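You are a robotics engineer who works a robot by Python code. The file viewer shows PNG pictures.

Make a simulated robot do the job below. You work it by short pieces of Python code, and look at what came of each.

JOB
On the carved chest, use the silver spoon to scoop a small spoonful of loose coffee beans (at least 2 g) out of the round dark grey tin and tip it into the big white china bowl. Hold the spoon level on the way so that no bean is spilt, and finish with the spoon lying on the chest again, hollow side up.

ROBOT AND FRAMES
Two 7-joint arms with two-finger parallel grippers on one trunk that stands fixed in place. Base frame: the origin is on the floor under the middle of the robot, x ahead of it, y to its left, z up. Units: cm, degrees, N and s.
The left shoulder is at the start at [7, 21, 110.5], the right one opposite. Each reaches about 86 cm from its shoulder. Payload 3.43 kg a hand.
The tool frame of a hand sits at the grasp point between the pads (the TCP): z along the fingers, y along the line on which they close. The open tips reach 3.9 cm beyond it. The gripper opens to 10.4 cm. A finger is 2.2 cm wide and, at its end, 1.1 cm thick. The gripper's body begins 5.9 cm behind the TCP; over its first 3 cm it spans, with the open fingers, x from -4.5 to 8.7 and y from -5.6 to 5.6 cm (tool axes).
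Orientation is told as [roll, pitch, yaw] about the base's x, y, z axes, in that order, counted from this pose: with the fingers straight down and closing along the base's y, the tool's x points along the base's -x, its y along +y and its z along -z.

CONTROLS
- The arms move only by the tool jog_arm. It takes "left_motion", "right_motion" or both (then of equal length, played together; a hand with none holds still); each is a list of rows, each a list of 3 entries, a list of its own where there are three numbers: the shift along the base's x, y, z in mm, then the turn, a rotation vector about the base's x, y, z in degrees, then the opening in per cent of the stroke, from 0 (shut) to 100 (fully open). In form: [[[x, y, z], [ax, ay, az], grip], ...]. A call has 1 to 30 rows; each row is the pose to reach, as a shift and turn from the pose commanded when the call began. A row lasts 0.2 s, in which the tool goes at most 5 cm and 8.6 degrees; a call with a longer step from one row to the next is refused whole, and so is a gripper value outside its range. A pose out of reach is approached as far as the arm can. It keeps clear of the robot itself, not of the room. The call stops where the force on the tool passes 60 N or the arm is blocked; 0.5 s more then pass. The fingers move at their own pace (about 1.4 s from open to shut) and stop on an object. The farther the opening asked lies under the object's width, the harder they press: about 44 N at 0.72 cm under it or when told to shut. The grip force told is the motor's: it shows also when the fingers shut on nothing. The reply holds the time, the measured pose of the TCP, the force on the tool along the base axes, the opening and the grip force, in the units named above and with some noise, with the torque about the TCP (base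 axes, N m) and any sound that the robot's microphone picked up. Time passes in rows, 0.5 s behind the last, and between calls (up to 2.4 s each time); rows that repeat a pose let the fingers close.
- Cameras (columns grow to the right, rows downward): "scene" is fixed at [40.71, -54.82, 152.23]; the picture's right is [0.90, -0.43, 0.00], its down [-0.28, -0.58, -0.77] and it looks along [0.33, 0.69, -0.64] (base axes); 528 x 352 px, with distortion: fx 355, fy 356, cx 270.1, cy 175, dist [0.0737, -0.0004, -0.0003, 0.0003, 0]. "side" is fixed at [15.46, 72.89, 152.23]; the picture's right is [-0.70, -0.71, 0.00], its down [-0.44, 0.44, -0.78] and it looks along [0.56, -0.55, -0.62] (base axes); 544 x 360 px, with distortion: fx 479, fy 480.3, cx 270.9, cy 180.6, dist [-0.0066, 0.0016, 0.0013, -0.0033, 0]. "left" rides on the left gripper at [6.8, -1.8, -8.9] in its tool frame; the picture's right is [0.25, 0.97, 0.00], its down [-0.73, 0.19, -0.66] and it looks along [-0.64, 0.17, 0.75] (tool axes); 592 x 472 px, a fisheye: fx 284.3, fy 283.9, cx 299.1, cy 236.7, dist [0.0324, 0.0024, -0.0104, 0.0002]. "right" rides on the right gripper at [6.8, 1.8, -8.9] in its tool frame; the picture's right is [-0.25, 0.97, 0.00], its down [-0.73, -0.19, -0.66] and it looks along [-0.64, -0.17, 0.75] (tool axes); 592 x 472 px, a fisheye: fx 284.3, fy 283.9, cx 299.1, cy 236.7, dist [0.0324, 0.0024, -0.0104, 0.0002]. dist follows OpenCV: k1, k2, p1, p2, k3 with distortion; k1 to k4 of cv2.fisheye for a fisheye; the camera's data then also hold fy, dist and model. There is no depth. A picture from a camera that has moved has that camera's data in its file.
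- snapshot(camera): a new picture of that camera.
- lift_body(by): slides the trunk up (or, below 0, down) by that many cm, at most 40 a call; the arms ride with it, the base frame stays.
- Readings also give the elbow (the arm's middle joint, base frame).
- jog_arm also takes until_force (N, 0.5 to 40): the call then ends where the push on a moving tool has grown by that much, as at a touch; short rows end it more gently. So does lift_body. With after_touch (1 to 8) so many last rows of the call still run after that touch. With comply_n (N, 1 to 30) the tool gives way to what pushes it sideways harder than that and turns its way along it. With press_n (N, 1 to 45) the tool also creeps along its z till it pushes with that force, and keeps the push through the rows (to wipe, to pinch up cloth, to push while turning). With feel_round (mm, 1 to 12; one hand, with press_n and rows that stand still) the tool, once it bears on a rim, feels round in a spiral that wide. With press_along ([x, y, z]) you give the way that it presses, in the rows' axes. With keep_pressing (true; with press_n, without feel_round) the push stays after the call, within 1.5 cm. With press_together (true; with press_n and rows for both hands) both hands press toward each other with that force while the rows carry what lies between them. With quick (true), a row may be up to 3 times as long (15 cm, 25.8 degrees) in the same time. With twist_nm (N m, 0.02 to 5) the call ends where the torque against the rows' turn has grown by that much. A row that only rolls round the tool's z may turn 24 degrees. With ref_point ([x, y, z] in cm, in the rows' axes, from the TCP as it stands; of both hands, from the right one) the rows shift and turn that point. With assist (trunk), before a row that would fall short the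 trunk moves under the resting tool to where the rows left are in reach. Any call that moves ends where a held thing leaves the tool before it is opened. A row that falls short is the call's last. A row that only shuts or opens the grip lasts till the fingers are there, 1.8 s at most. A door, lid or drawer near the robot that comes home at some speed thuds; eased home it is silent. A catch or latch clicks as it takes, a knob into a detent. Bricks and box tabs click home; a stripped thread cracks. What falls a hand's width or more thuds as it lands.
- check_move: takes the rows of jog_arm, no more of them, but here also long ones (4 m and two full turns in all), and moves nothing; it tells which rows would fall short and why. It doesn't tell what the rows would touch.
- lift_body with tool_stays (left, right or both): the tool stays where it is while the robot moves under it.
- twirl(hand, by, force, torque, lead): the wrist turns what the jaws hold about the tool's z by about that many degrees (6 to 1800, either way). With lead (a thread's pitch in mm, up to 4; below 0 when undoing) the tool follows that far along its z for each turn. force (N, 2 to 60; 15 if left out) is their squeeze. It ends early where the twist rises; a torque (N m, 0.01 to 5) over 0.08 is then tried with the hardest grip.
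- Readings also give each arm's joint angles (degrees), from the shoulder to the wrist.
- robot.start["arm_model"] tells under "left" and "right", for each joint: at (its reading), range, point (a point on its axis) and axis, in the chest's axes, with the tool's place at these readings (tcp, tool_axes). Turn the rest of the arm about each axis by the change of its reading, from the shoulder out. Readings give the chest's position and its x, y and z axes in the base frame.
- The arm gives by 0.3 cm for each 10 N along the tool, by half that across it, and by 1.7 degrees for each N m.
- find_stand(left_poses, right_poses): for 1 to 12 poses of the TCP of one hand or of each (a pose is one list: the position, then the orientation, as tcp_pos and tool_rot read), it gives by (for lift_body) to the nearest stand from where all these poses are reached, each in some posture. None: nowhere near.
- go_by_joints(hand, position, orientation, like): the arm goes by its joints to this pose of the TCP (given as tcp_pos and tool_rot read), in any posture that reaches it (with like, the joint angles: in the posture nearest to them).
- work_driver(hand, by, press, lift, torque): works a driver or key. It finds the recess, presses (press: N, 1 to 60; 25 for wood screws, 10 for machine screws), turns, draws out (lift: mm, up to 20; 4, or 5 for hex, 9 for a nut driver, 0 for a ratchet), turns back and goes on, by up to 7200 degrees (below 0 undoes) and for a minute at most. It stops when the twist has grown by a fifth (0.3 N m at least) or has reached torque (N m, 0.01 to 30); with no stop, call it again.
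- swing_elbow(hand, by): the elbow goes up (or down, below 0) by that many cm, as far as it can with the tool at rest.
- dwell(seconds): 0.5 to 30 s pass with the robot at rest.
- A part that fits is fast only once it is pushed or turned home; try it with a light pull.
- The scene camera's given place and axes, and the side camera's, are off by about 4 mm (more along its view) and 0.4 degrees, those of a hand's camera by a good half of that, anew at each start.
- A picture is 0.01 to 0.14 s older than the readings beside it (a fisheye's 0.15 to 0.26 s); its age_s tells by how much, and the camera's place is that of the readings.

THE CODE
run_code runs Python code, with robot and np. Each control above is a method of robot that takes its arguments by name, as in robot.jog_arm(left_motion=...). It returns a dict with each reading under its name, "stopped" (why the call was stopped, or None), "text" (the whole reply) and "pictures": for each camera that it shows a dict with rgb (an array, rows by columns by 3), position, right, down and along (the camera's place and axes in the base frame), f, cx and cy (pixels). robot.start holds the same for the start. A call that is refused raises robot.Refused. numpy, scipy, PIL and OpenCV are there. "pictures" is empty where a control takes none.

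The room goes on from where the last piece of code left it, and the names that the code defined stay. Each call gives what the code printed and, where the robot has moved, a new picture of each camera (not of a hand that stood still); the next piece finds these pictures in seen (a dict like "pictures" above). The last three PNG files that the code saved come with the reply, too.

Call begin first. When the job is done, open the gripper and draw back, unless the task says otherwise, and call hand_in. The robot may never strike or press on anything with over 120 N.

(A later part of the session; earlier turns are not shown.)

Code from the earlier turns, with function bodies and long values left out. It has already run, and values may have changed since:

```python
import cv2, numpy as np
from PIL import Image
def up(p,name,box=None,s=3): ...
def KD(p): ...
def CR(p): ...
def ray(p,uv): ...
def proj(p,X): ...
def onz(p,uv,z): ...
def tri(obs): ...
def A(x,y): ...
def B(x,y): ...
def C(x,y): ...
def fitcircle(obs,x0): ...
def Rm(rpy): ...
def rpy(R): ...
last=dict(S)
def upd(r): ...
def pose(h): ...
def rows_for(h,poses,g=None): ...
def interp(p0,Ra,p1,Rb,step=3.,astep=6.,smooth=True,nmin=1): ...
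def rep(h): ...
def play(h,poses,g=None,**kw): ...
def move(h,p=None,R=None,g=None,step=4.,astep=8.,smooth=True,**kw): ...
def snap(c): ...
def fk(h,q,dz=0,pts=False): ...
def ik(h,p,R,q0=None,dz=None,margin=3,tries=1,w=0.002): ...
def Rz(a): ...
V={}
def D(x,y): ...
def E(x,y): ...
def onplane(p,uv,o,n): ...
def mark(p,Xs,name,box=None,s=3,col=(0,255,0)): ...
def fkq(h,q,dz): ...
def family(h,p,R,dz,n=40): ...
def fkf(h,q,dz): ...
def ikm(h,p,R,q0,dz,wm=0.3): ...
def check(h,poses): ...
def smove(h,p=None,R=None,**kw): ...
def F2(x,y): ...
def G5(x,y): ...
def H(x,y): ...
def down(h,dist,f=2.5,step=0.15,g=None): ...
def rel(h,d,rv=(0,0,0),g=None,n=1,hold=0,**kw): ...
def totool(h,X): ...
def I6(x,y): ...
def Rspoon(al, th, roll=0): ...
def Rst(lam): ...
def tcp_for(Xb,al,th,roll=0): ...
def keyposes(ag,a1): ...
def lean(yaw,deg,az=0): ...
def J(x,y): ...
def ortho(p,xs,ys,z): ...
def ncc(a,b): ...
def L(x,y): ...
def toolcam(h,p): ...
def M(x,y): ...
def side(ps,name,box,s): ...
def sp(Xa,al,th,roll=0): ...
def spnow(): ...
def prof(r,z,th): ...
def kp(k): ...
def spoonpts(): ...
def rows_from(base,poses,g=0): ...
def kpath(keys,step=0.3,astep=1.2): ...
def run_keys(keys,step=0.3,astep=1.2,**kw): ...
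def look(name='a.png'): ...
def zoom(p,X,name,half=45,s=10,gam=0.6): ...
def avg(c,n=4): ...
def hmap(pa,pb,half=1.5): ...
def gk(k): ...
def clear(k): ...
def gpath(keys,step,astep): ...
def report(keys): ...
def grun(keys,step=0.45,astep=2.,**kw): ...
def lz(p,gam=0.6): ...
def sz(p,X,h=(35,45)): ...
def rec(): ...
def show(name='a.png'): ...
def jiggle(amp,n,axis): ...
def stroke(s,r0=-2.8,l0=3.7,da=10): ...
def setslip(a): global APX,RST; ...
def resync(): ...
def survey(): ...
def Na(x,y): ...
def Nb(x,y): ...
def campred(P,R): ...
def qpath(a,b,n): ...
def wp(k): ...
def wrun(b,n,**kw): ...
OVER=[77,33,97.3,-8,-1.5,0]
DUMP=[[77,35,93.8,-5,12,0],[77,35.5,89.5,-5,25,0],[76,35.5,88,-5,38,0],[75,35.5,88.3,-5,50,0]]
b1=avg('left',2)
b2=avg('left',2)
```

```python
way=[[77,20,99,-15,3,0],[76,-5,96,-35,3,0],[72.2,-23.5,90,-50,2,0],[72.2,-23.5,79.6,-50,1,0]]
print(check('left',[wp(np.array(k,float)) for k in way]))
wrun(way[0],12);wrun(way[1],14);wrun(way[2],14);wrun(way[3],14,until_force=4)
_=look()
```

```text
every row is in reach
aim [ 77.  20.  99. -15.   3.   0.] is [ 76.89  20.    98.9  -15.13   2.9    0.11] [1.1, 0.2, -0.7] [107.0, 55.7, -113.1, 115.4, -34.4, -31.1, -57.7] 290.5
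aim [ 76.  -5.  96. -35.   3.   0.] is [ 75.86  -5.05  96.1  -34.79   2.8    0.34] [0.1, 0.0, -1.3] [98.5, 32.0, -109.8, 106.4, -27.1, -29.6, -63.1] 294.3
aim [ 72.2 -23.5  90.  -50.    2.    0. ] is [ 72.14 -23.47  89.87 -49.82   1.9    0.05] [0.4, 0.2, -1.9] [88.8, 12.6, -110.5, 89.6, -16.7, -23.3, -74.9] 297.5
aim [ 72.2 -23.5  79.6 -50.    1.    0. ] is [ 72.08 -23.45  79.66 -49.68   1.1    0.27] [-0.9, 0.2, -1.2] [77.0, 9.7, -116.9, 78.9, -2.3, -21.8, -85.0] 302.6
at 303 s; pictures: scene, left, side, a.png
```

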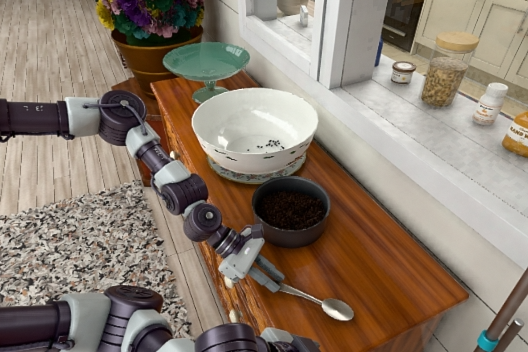

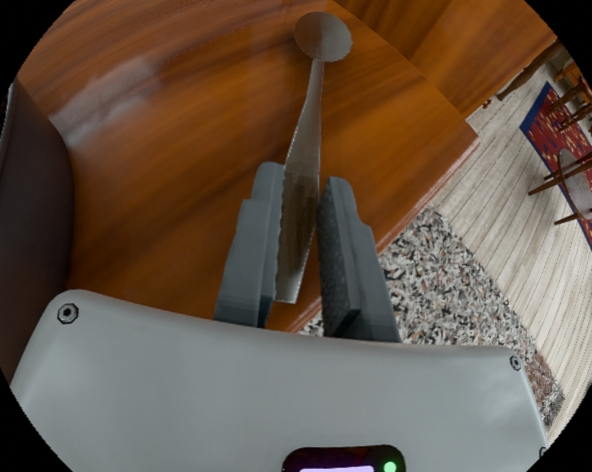

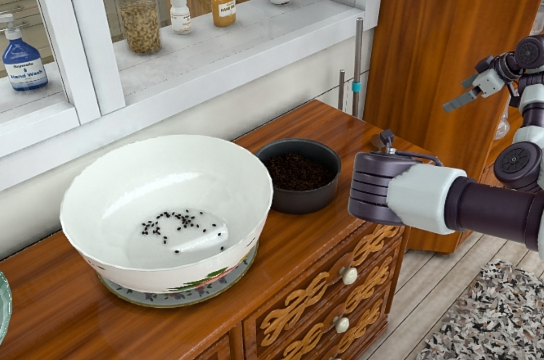

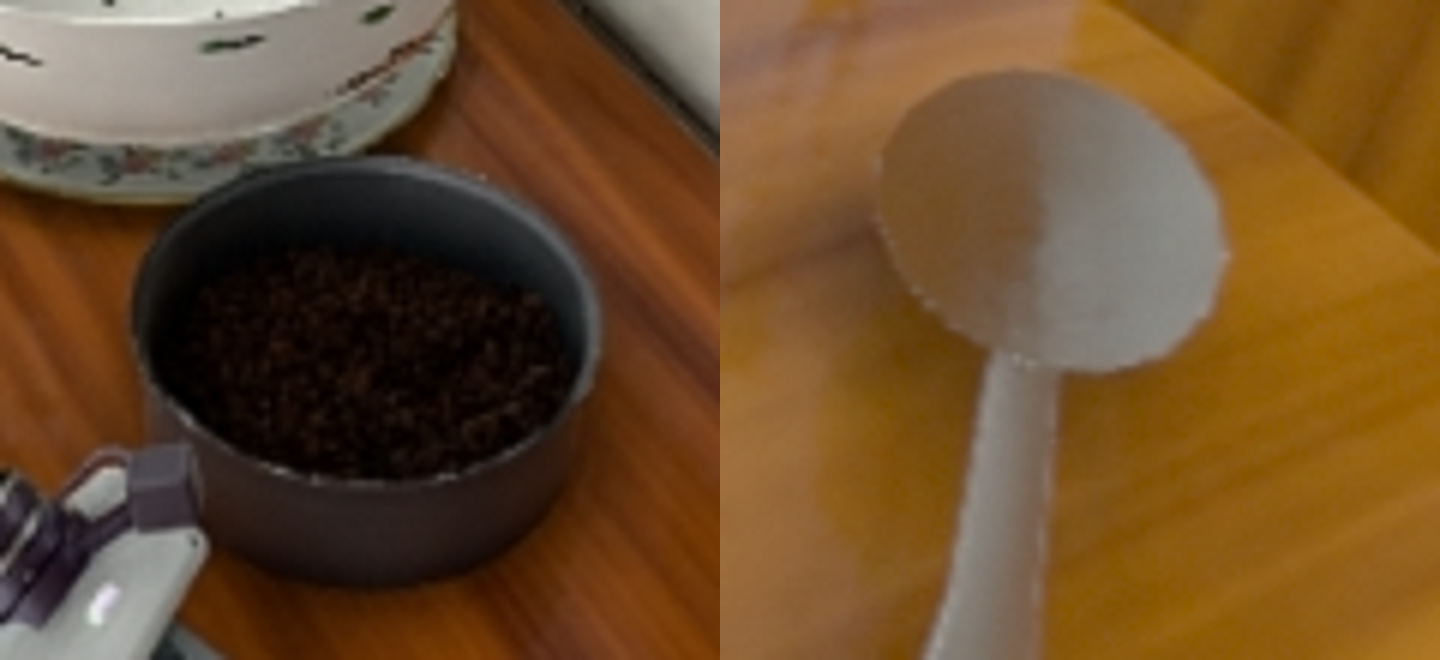

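```python
r=down('left',2.1,f=2.5,step=0.08);print(spnow())
if r['stopped']:
    rel('left',[0,0,0.15],g=30,hold=4)
    rel('left',[-0.6,0.7,3],n=6)
    P,R=pose('left');smove('left',P+[-4,5,10],R)
```

```text
left pos [62.25, -12.1, 80.45] rot [-0.8, 56.5, 129.7] F [0.3, 0.1, -0.3] T [-0.06, 0.01, 0.02] open 1.96 gf 43.7 
   q [74.9, 8.9, -117.5, 76.0, -0.4, -20.6, -86.4] elbow [40.59, 23.83, 107.65] stopped stopped in row 23 (left hand): the force on the tool changed by as much as was asked; the commanded pose now lies on the row's line, as far along as the tool got t 307.6
(array([ 72.14, -23.58,  77.97]), array([-49.95,   0.9 ,   0.16]))
left pos [62.21, -12.07, 80.62] rot [-0.8, 56.4, 129.9] F [0.3, -0.4, 0.0] T [0.0, 0.0, 0.01] open 3.14 gf 0.0 
   q [75.1, 9.0, -117.5, 76.5, -0.7, -20.8, -86.3] elbow [40.91, 24.03, 107.6] stopped None t 308.7
left pos [61.62, -11.24, 83.71] rot [-0.9, 56.4, 129.9] F [0.6, 0.3, -0.7] T [-0.01, 0.01, 0.02] open 3.14 gf 0.0 
   q [78.5, 11.8, -116.0, 83.0, -3.6, -23.4, -84.7] elbow [41.29, 25.42, 110.2] stopped None t 310.3
left pos [57.71, -6.4, 93.67] rot [-0.9, 56.5, 129.9] F [-0.1, -0.1, -0.2] T [0.0, 0.04, -0.01] open 3.14 gf 0.0 
   q [90.5, 23.6, -112.6, 106.4, -13.8, -30.2, -76.6] elbow [40.49, 32.67, 117.29] stopped None t 311.6
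at 312 s; pictures: scene, left, side
```

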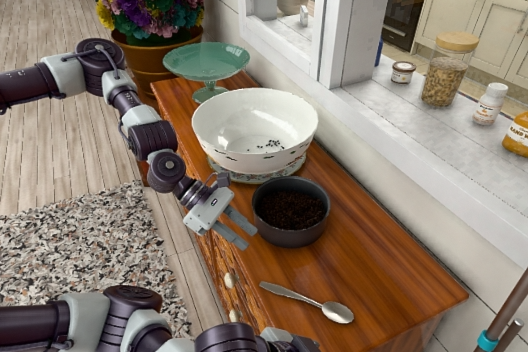

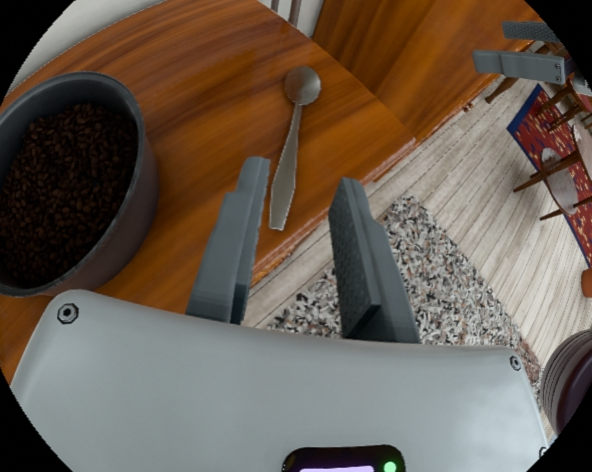

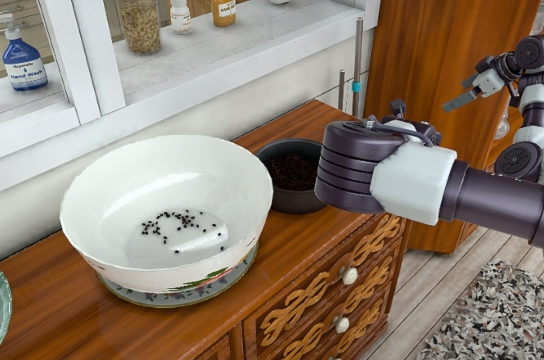

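```python
smove('left',[68,5,104],[0,35,170],g=100);i1=avg('left',2)
smove('left',[80,6,106],[0,48,200]);i2=avg('left',2)
smove('left',[62,10,108],[0,45,175])
smove('left',[46,28,110],[0,35,180])
def gam(p,name,s=2):
    g=(255*(p['rgb'][:350]/255.)**0.7).astype(np.uint8);Image.fromarray(g).resize((g.shape[1]*s,g.shape[0]*s),Image.LANCZOS).save(name)
gam(i1,'a.png');gam(i2,'b.png')
```

```text
left pos [67.9, 5.08, 103.64] rot [0.1, 35.2, 169.8] F [0.7, -0.5, -0.7] T [0.0, 0.0, -0.01] open 10.39 gf 0.1 
   q [109.3, 14.8, -106.9, 82.7, -61.6, -10.1, -31.7] elbow [40.37, 27.33, 129.07] stopped None t 313.7
left pos [80.07, 5.89, 106.25] rot [-0.1, 47.9, -160.0] F [-0.9, 0.9, -0.2] T [0.0, -0.03, -0.04] open 10.39 gf 0.1 
   q [100.4, -16.2, -118.4, 15.7, -62.3, -6.4, -33.9] elbow [40.23, 8.66, 122.59] stopped None t 315.8
left pos [61.94, 10.3, 107.98] rot [0.0, 45.2, 174.7] F [-0.3, -0.1, 0.8] T [-0.03, 0.0, 0.03] open 10.39 gf 0.0 
   q [114.9, 25.7, -103.9, 108.7, -70.0, -24.0, -13.5] elbow [37.34, 33.47, 131.56] stopped None t 317.7
left pos [46.01, 27.68, 110.24] rot [0.1, 35.0, -179.8] F [0.3, -0.6, 0.2] T [-0.03, 0.03, -0.02] open 10.39 gf 0.2 
   q [141.7, 55.2, -118.1, 140.2, -73.7, -5.0, -7.8] elbow [22.08, 48.55, 135.0] stopped None t 320.5
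at 321 s; pictures: scene, left, side, a.png, b.png
```

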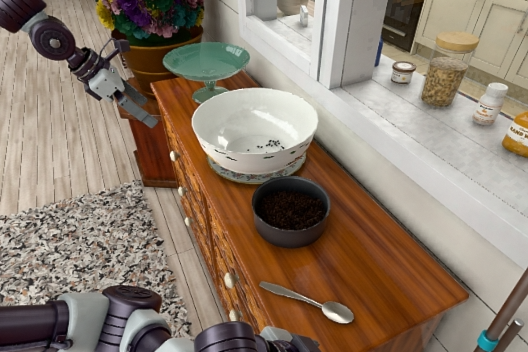

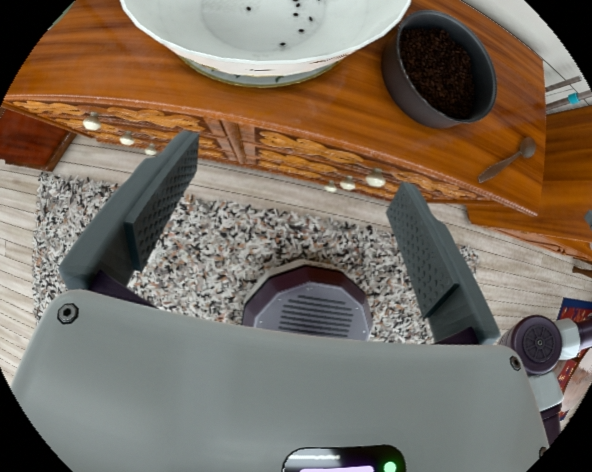

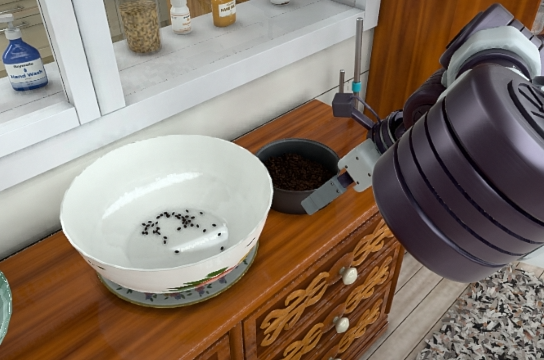

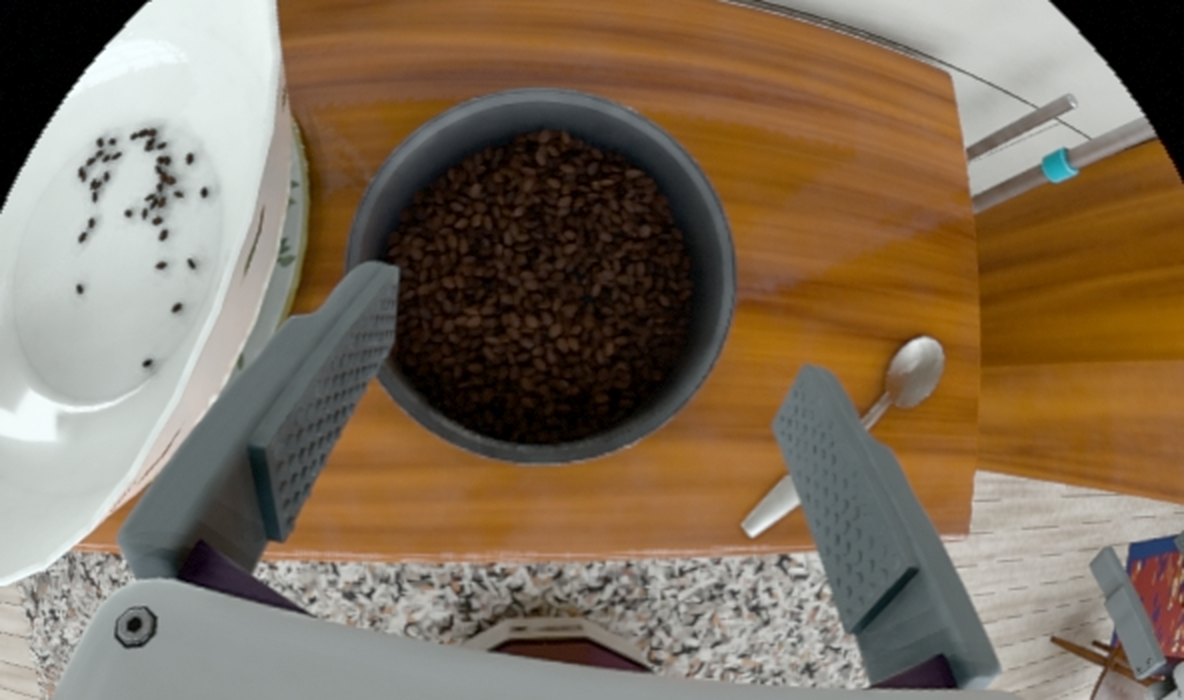

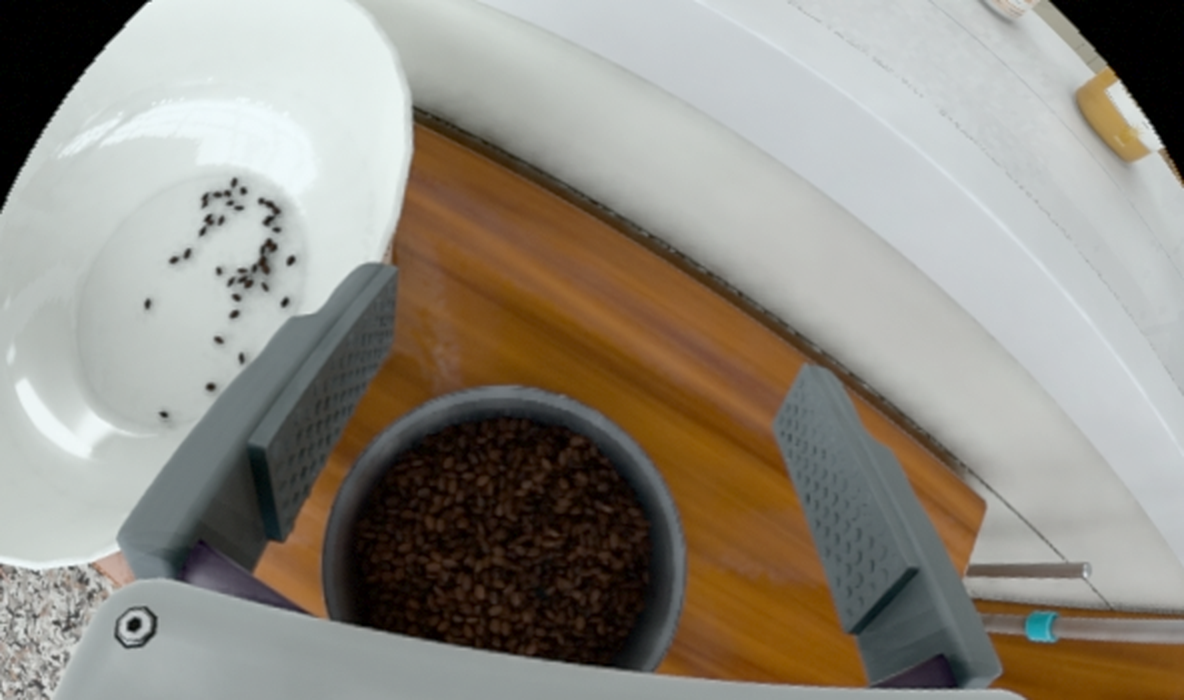

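```python
smove('right',[66,-24,97.],lean(30,28),g=30)
smove('right',[68.5,-19.5,90],lean(80,8))
smove('right',[68.6,-19.4,84.5],[0,0,130]);upd(robot.dwell(seconds=0.6))
p=snap('right');V['r20']=p
up(p,'a.png',(150,0,450,360),3)
```

```text
right pos [66.08, -24.05, 97.02] rot [-14.8, -23.7, 33.3] F [-0.4, 0.7, 0.3] T [0.01, -0.04, -0.02] open 3.07 gf 0.1 
   q [48.4, -7.8, 26.4, 89.5, -47.2, -111.5, -7.8] elbow [35.47, -17.64, 96.78] stopped None t 323.2
right pos [68.35, -19.56, 89.8] rot [-8.0, -1.6, 80.2] F [0.1, 0.5, 0.1] T [0.01, 0.0, 0.01] open 3.07 gf 0.0 
   q [58.1, -2.3, 18.3, 52.6, -55.6, -108.4, -36.2] elbow [38.57, -20.57, 102.02] stopped None t 325.6
right pos [68.7, -19.46, 84.55] rot [0.0, -0.3, 129.8] F [-0.6, 0.0, -0.2] T [-0.03, 0.0, -0.01] open 3.07 gf 0.0 
   q [68.3, 4.3, 0.6, 20.8, -53.0, -88.5, -81.1] elbow [41.0, -23.41, 107.8] stopped None t 328.7
at 329 s; pictures: scene, right, side, a.png
```

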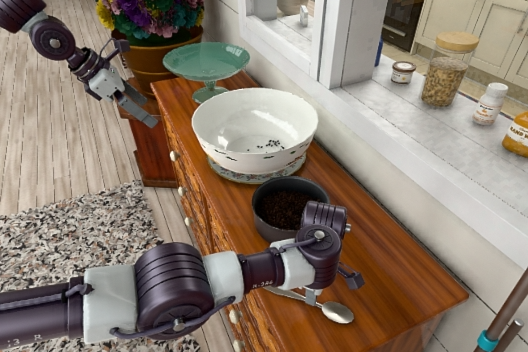

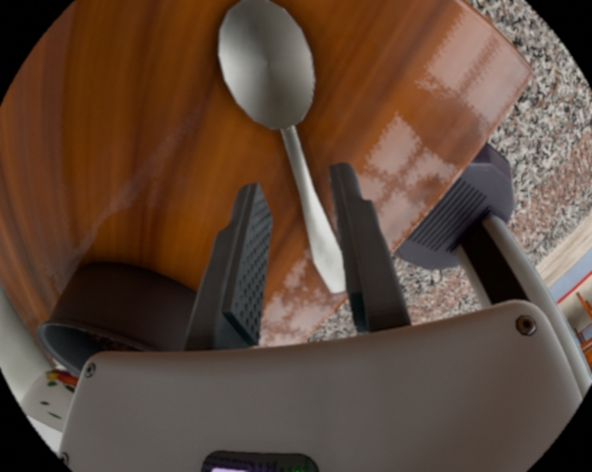

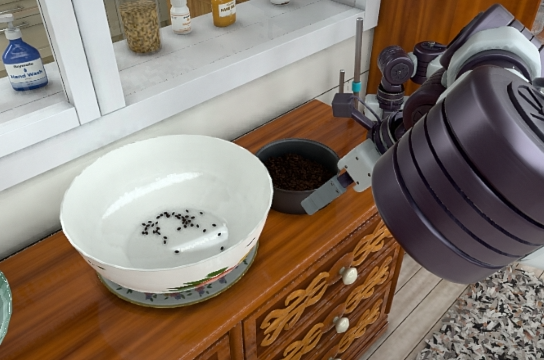

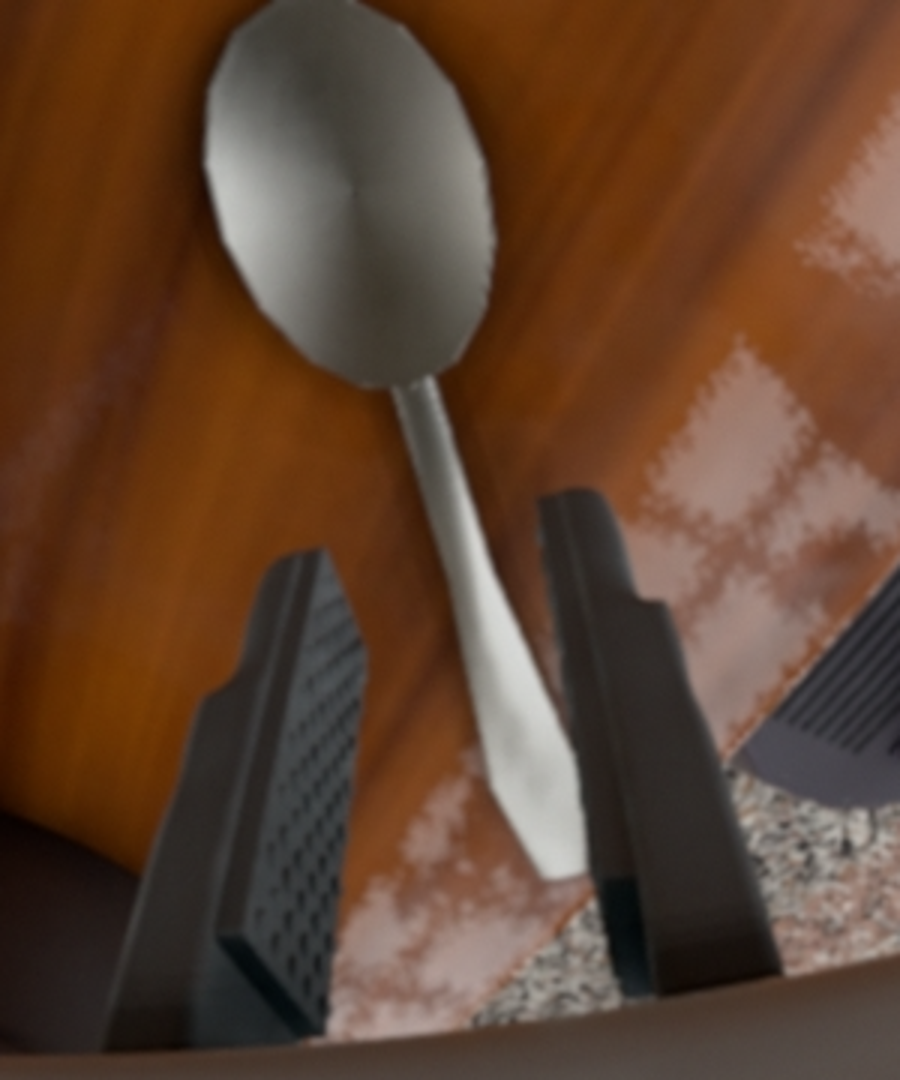

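```python
neck=onz(p,H(412,381),78.8);end=onz(p,H(566,877),78.4)
u=end-neck;u[2]=0;u/=np.linalg.norm(u);az=np.degrees(np.arctan2(u[1],u[0]));G2=neck+1.9*u;G2[2]=0;print(G2,az)
P,R=pose('right');dl=G2+[0,0,81.2]-P
rel('right',[dl[0],dl[1],-2],rv=(0,0,az-last['right_tool_rot'][2]),n=5,g=22,hold=1)
down('right',last['right_tcp_pos'][2]-80.75,step=0.15,f=3)
p=snap('right');up(p,'a.png',(220,100,400,280),6)
```

```text
[ 68.62 -19.5    0.  ] 130.65398614527146
right pos [68.46, -19.54, 82.64] rot [0.3, -0.3, 130.5] F [0.2, 1.5, -0.4] T [-0.03, 0.03, -0.02] open 2.3 gf 0.1 
   q [67.2, 4.2, -1.9, 19.7, -48.5, -85.4, -85.4] elbow [40.7, -23.44, 107.3] stopped None t 331.0
right pos [68.63, -19.5, 80.66] rot [0.3, -0.3, 130.5] F [0.4, -0.2, -0.1] T [0.01, 0.04, -0.01] open 2.3 gf 0.2 
   q [66.5, 3.8, -4.1, 17.4, -41.7, -82.0, -91.1] elbow [40.43, -23.21, 106.77] stopped None t 334.0
at 334 s; pictures: scene, right, side, a.png
```

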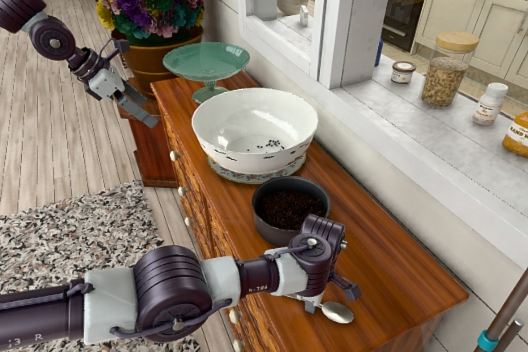

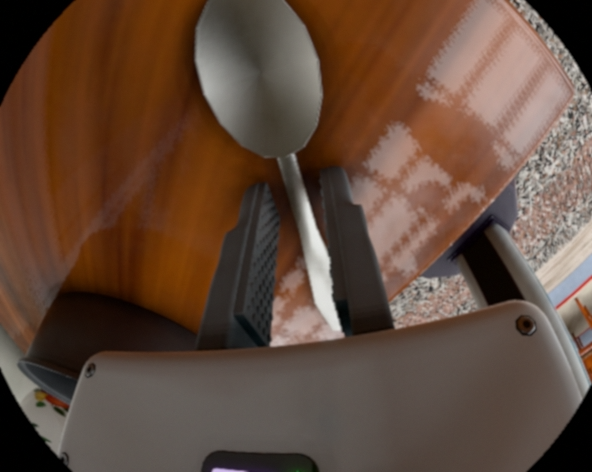

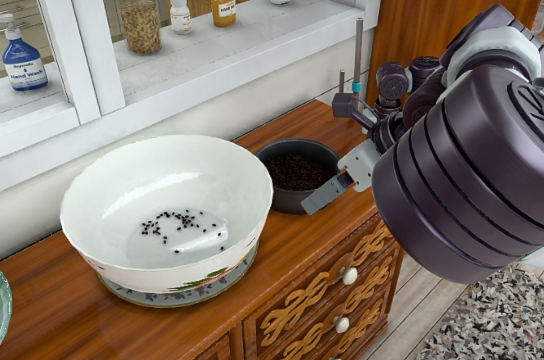

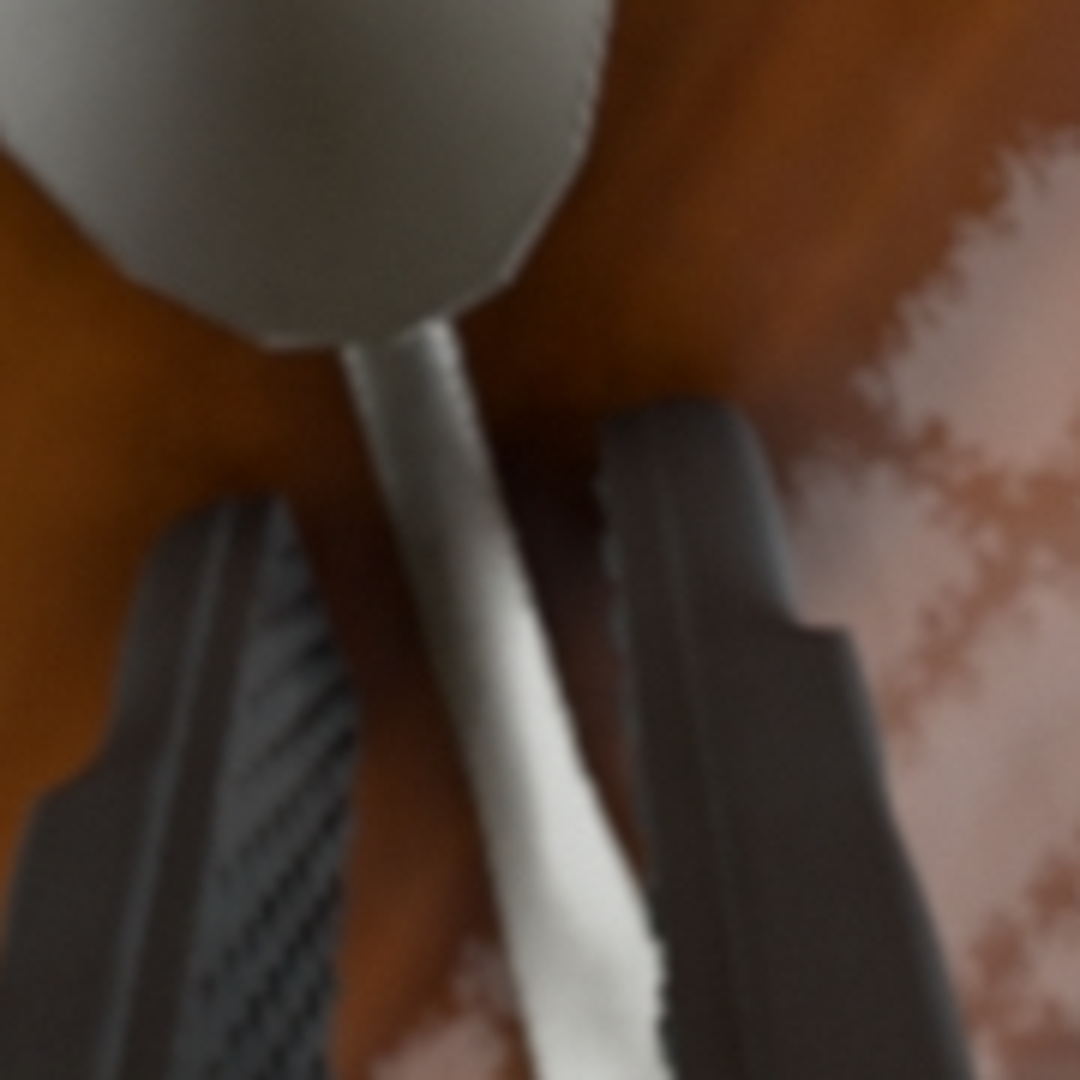

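```python
rel('right',[0,0,0],g=15,hold=2)
rel('right',[0,0,80.4-last['right_tcp_pos'][2]],n=3)
rel('right',[0,0,0],g=0,hold=3);ZG2=last['right_tcp_pos'][2];pa=snap('right')
rel('right',[0,0,2.6],n=6,hold=1);pb=snap('right')
side([pa,pb],'a.png',(180,0,380,300),3)
```

```text
right pos [68.62, -19.52, 80.67] rot [0.4, -0.3, 130.6] F [0.3, -1.0, 0.1] T [-0.02, 0.03, 0.01] open 1.61 gf 0.0 
   q [66.6, 3.8, -4.1, 17.3, -41.6, -82.0, -91.2] elbow [40.43, -23.21, 106.77] stopped None t 334.9
right pos [68.72, -19.38, 80.35] rot [0.4, -0.3, 130.6] F [0.0, -0.5, 0.0] T [-0.05, -0.02, 0.0] open 1.61 gf 0.1 
   q [66.5, 3.8, -4.3, 17.2, -41.0, -81.8, -91.7] elbow [40.7, -23.17, 106.56] stopped None t 335.8
right pos [68.72, -19.38, 80.31] rot [0.5, -0.3, 130.6] F [-0.5, 0.7, 0.6] T [0.0, -0.01, -0.05] open 1.18 gf 43.9 
   q [66.5, 3.7, -4.4, 17.0, -40.7, -81.7, -91.9] elbow [40.77, -23.2, 106.85] stopped None t 337.1
right pos [68.57, -19.53, 83.08] rot [0.4, -0.4, 130.6] F [-0.1, -0.1, -0.5] T [0.03, -0.01, 0.03] open 1.18 gf 43.6 
   q [67.8, 4.2, -1.9, 19.0, -48.7, -85.6, -85.2] elbow [41.07, -23.5, 107.77] stopped None t 338.8
at 339 s; pictures: scene, right, side, a.png
```

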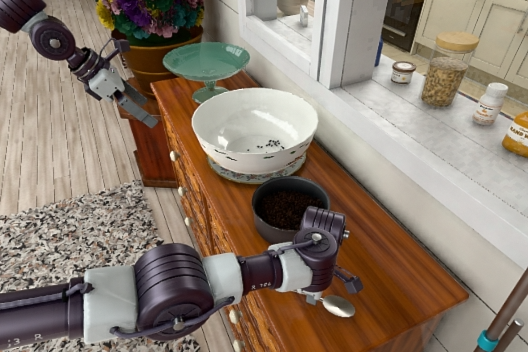

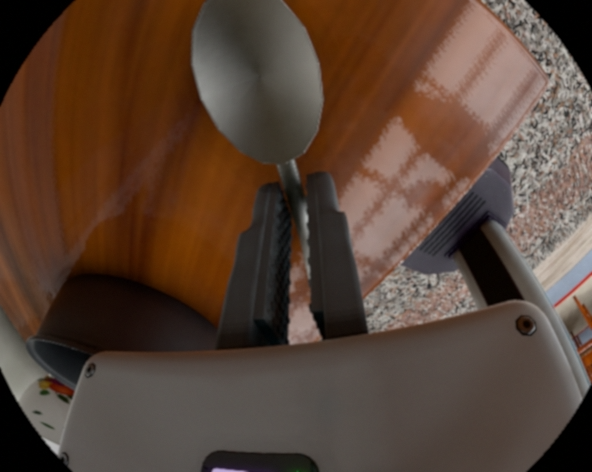

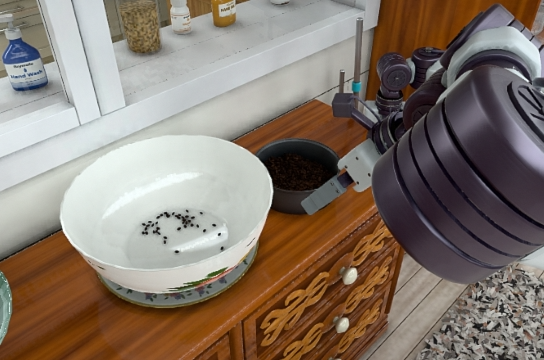

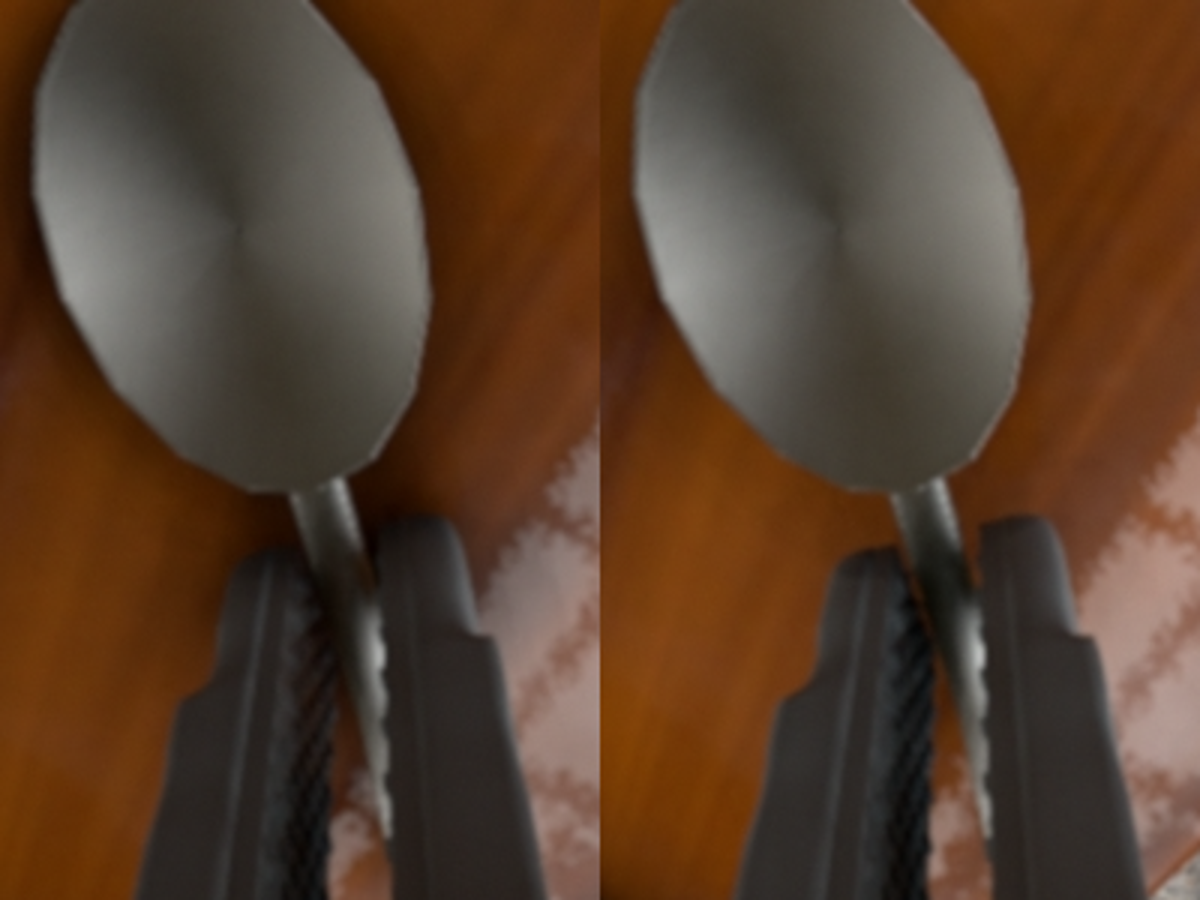

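```python
P2=np.array([69.1,-17.0,0])
print(check('right',[(np.array([68.6,-23,83.1]),Rm([0,0,85])),(np.array([68.8,-21,83.1]),Rm([0,0,40])),(P2+[0,0,83.1],Rm([0,0,22])),(P2+[0,0,80.4],Rm([0,0,22]))]))
smove('right',[68.6,-23,83.1],[0,0,85],astep=6)
smove('right',[68.8,-21,83.1],[0,0,40],astep=6)
smove('right',P2+[0,0,83.1],[0,0,22],astep=6)
smove('right',P2+[0,0,81.3],[0,0,22],step=1)
down('right',last['right_tcp_pos'][2]-80.42,f=2.0,step=0.08)
rel('right',[0,0,0],g=17,hold=3)
rel('right',[0,0,4],n=6)
smove('right',P2+[0,0,89],lean(22,5),g=40)
```

```text
every row is in reach
right pos [68.63, -22.99, 83.01] rot [-0.1, 0.3, 84.9] F [0.8, -0.1, -1.0] T [0.0, 0.0, -0.01] open 1.18 gf 43.7 
   q [61.9, 5.3, 5.0, 30.8, -41.7, -93.3, -50.3] elbow [39.45, -24.48, 104.41] stopped None t 341.6
right pos [68.8, -20.99, 83.22] rot [-0.2, 0.4, 40.1] F [0.2, 0.5, -0.1] T [-0.02, -0.01, 0.02] open 1.18 gf 43.2 
   q [58.2, 1.4, 3.9, 39.1, -22.4, -97.7, -21.2] elbow [38.93, -21.93, 102.59] stopped None t 344.3
right pos [69.16, -16.94, 83.06] rot [0.0, -0.3, 22.2] F [0.2, 0.8, -0.3] T [-0.02, 0.03, -0.02] open 1.18 gf 44.3 
   q [58.3, -2.3, 0.3, 38.6, -12.0, -96.7, -8.5] elbow [38.83, -19.33, 102.19] stopped None t 346.4
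right pos [69.01, -17.04, 81.2] rot [0.0, -0.3, 22.2] F [0.8, 0.1, -1.8] T [-0.02, 0.02, -0.02] open 1.18 gf 43.9 
   q [58.1, -2.0, -0.3, 35.8, -11.6, -93.5, -8.7] elbow [38.73, -19.71, 102.06] stopped None t 347.5
right pos [68.91, -17.01, 80.51] rot [0.0, -0.3, 22.2] F [-0.1, -0.9, -1.0] T [-0.02, 0.05, 0.03] open 1.18 gf 43.9 
   q [58.3, -2.0, -0.7, 33.8, -11.2, -91.8, -8.9] elbow [38.83, -19.77, 102.25] stopped None t 349.7
right pos [68.9, -17.01, 80.46] rot [-0.1, -0.2, 22.2] F [0.2, -0.4, -0.1] T [-0.03, 0.02, 0.03] open 1.75 gf 0.2 
   q [58.4, -2.0, -0.8, 33.6, -11.1, -91.6, -8.8] elbow [38.83, -19.77, 102.25] stopped None t 350.9
right pos [69.0, -17.17, 84.47] rot [-0.1, -0.2, 22.2] F [0.0, -0.1, 0.2] T [0.01, -0.03, 0.0] open 1.75 gf 0.0 
   q [58.3, -2.4, 1.0, 41.4, -12.4, -99.5, -8.3] elbow [38.88, -19.56, 102.29] stopped None t 352.5
right pos [69.05, -16.94, 89.14] rot [-1.8, -4.3, 21.8] F [-0.7, -0.3, 0.2] T [-0.01, 0.01, 0.02] open 4.14 gf 0.1 
   q [56.3, -3.2, 2.1, 54.3, -13.5, -106.2, -7.5] elbow [38.04, -18.89, 101.29] stopped None t 353.3
at 353 s; pictures: scene, right, side
```

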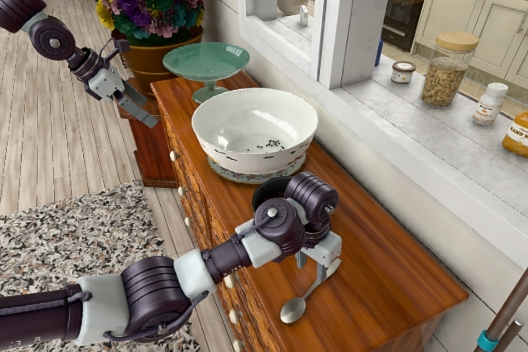

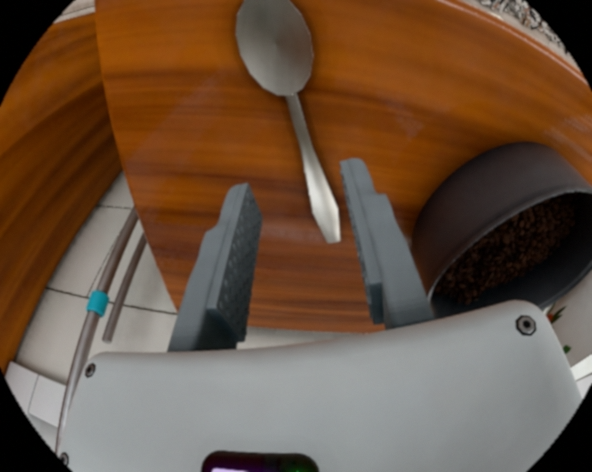

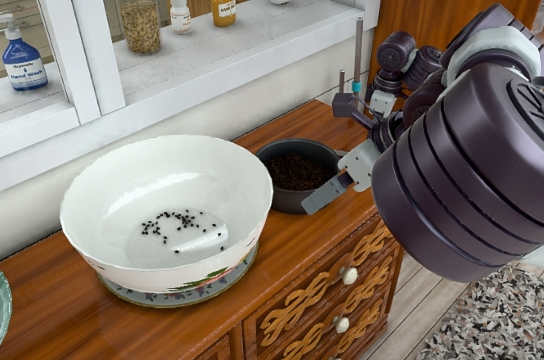

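```python
smove('right',[66,-24,98.],lean(25,30),g=100)
smove('right',[52,-42,92],lean(0,45,-10))
r=upd(robot.dwell(seconds=3))
f=avg('scene',3)
side([V['sc0'],f],'a.png',(170,60,400,340),3)
```

```text
right pos [66.03, -23.84, 97.81] rot [-13.8, -27.2, 28.4] F [0.4, 0.1, -0.5] T [-0.01, -0.03, 0.0] open 10.41 gf 0.0 
   q [44.3, -3.2, 13.3, 94.6, -19.5, -108.4, -18.6] elbow [34.1, -19.75, 95.14] stopped None t 355.5
right pos [52.07, -42.13, 92.19] rot [-10.0, -43.8, 3.8] F [-0.1, 0.6, 0.4] T [0.0, 0.01, 0.03] open 10.41 gf 0.0 
   q [32.8, -10.7, 52.8, 120.3, -8.9, -99.1, -47.5] elbow [27.81, -16.46, 89.61] stopped None t 357.8
at 361 s; pictures: scene, right, side, a.png
```

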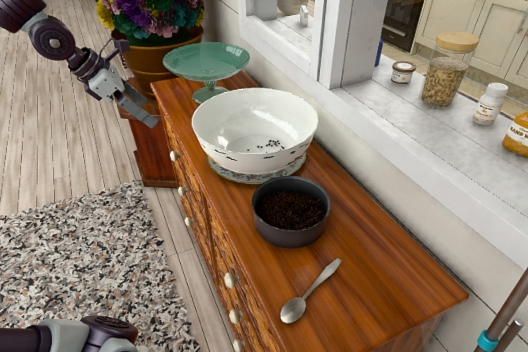

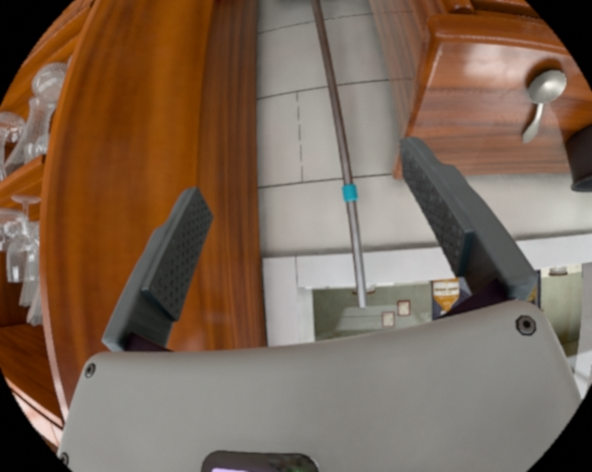

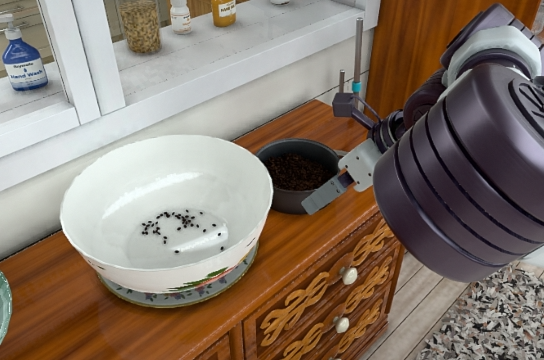

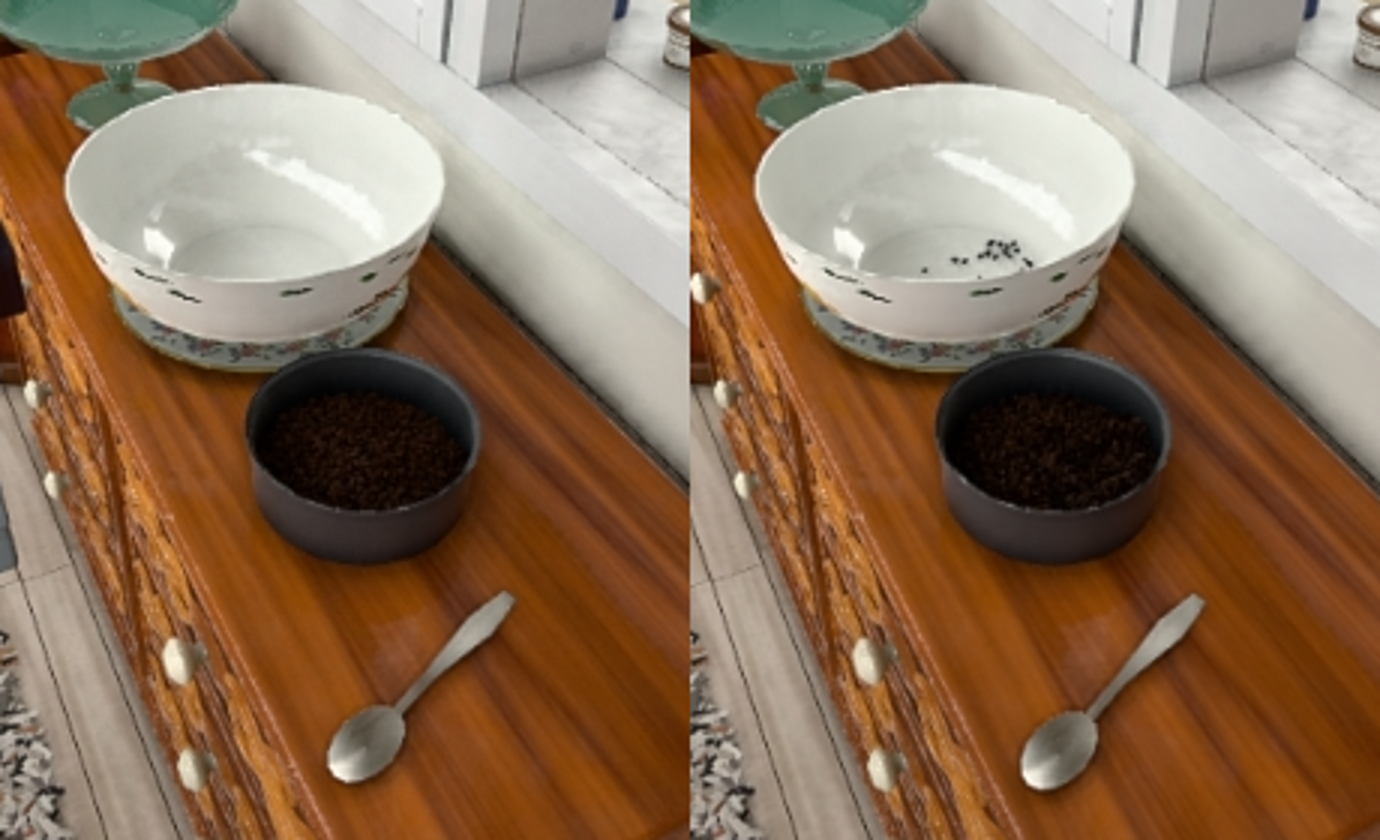

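Request:
hand_in()

```text
Handed in.
```

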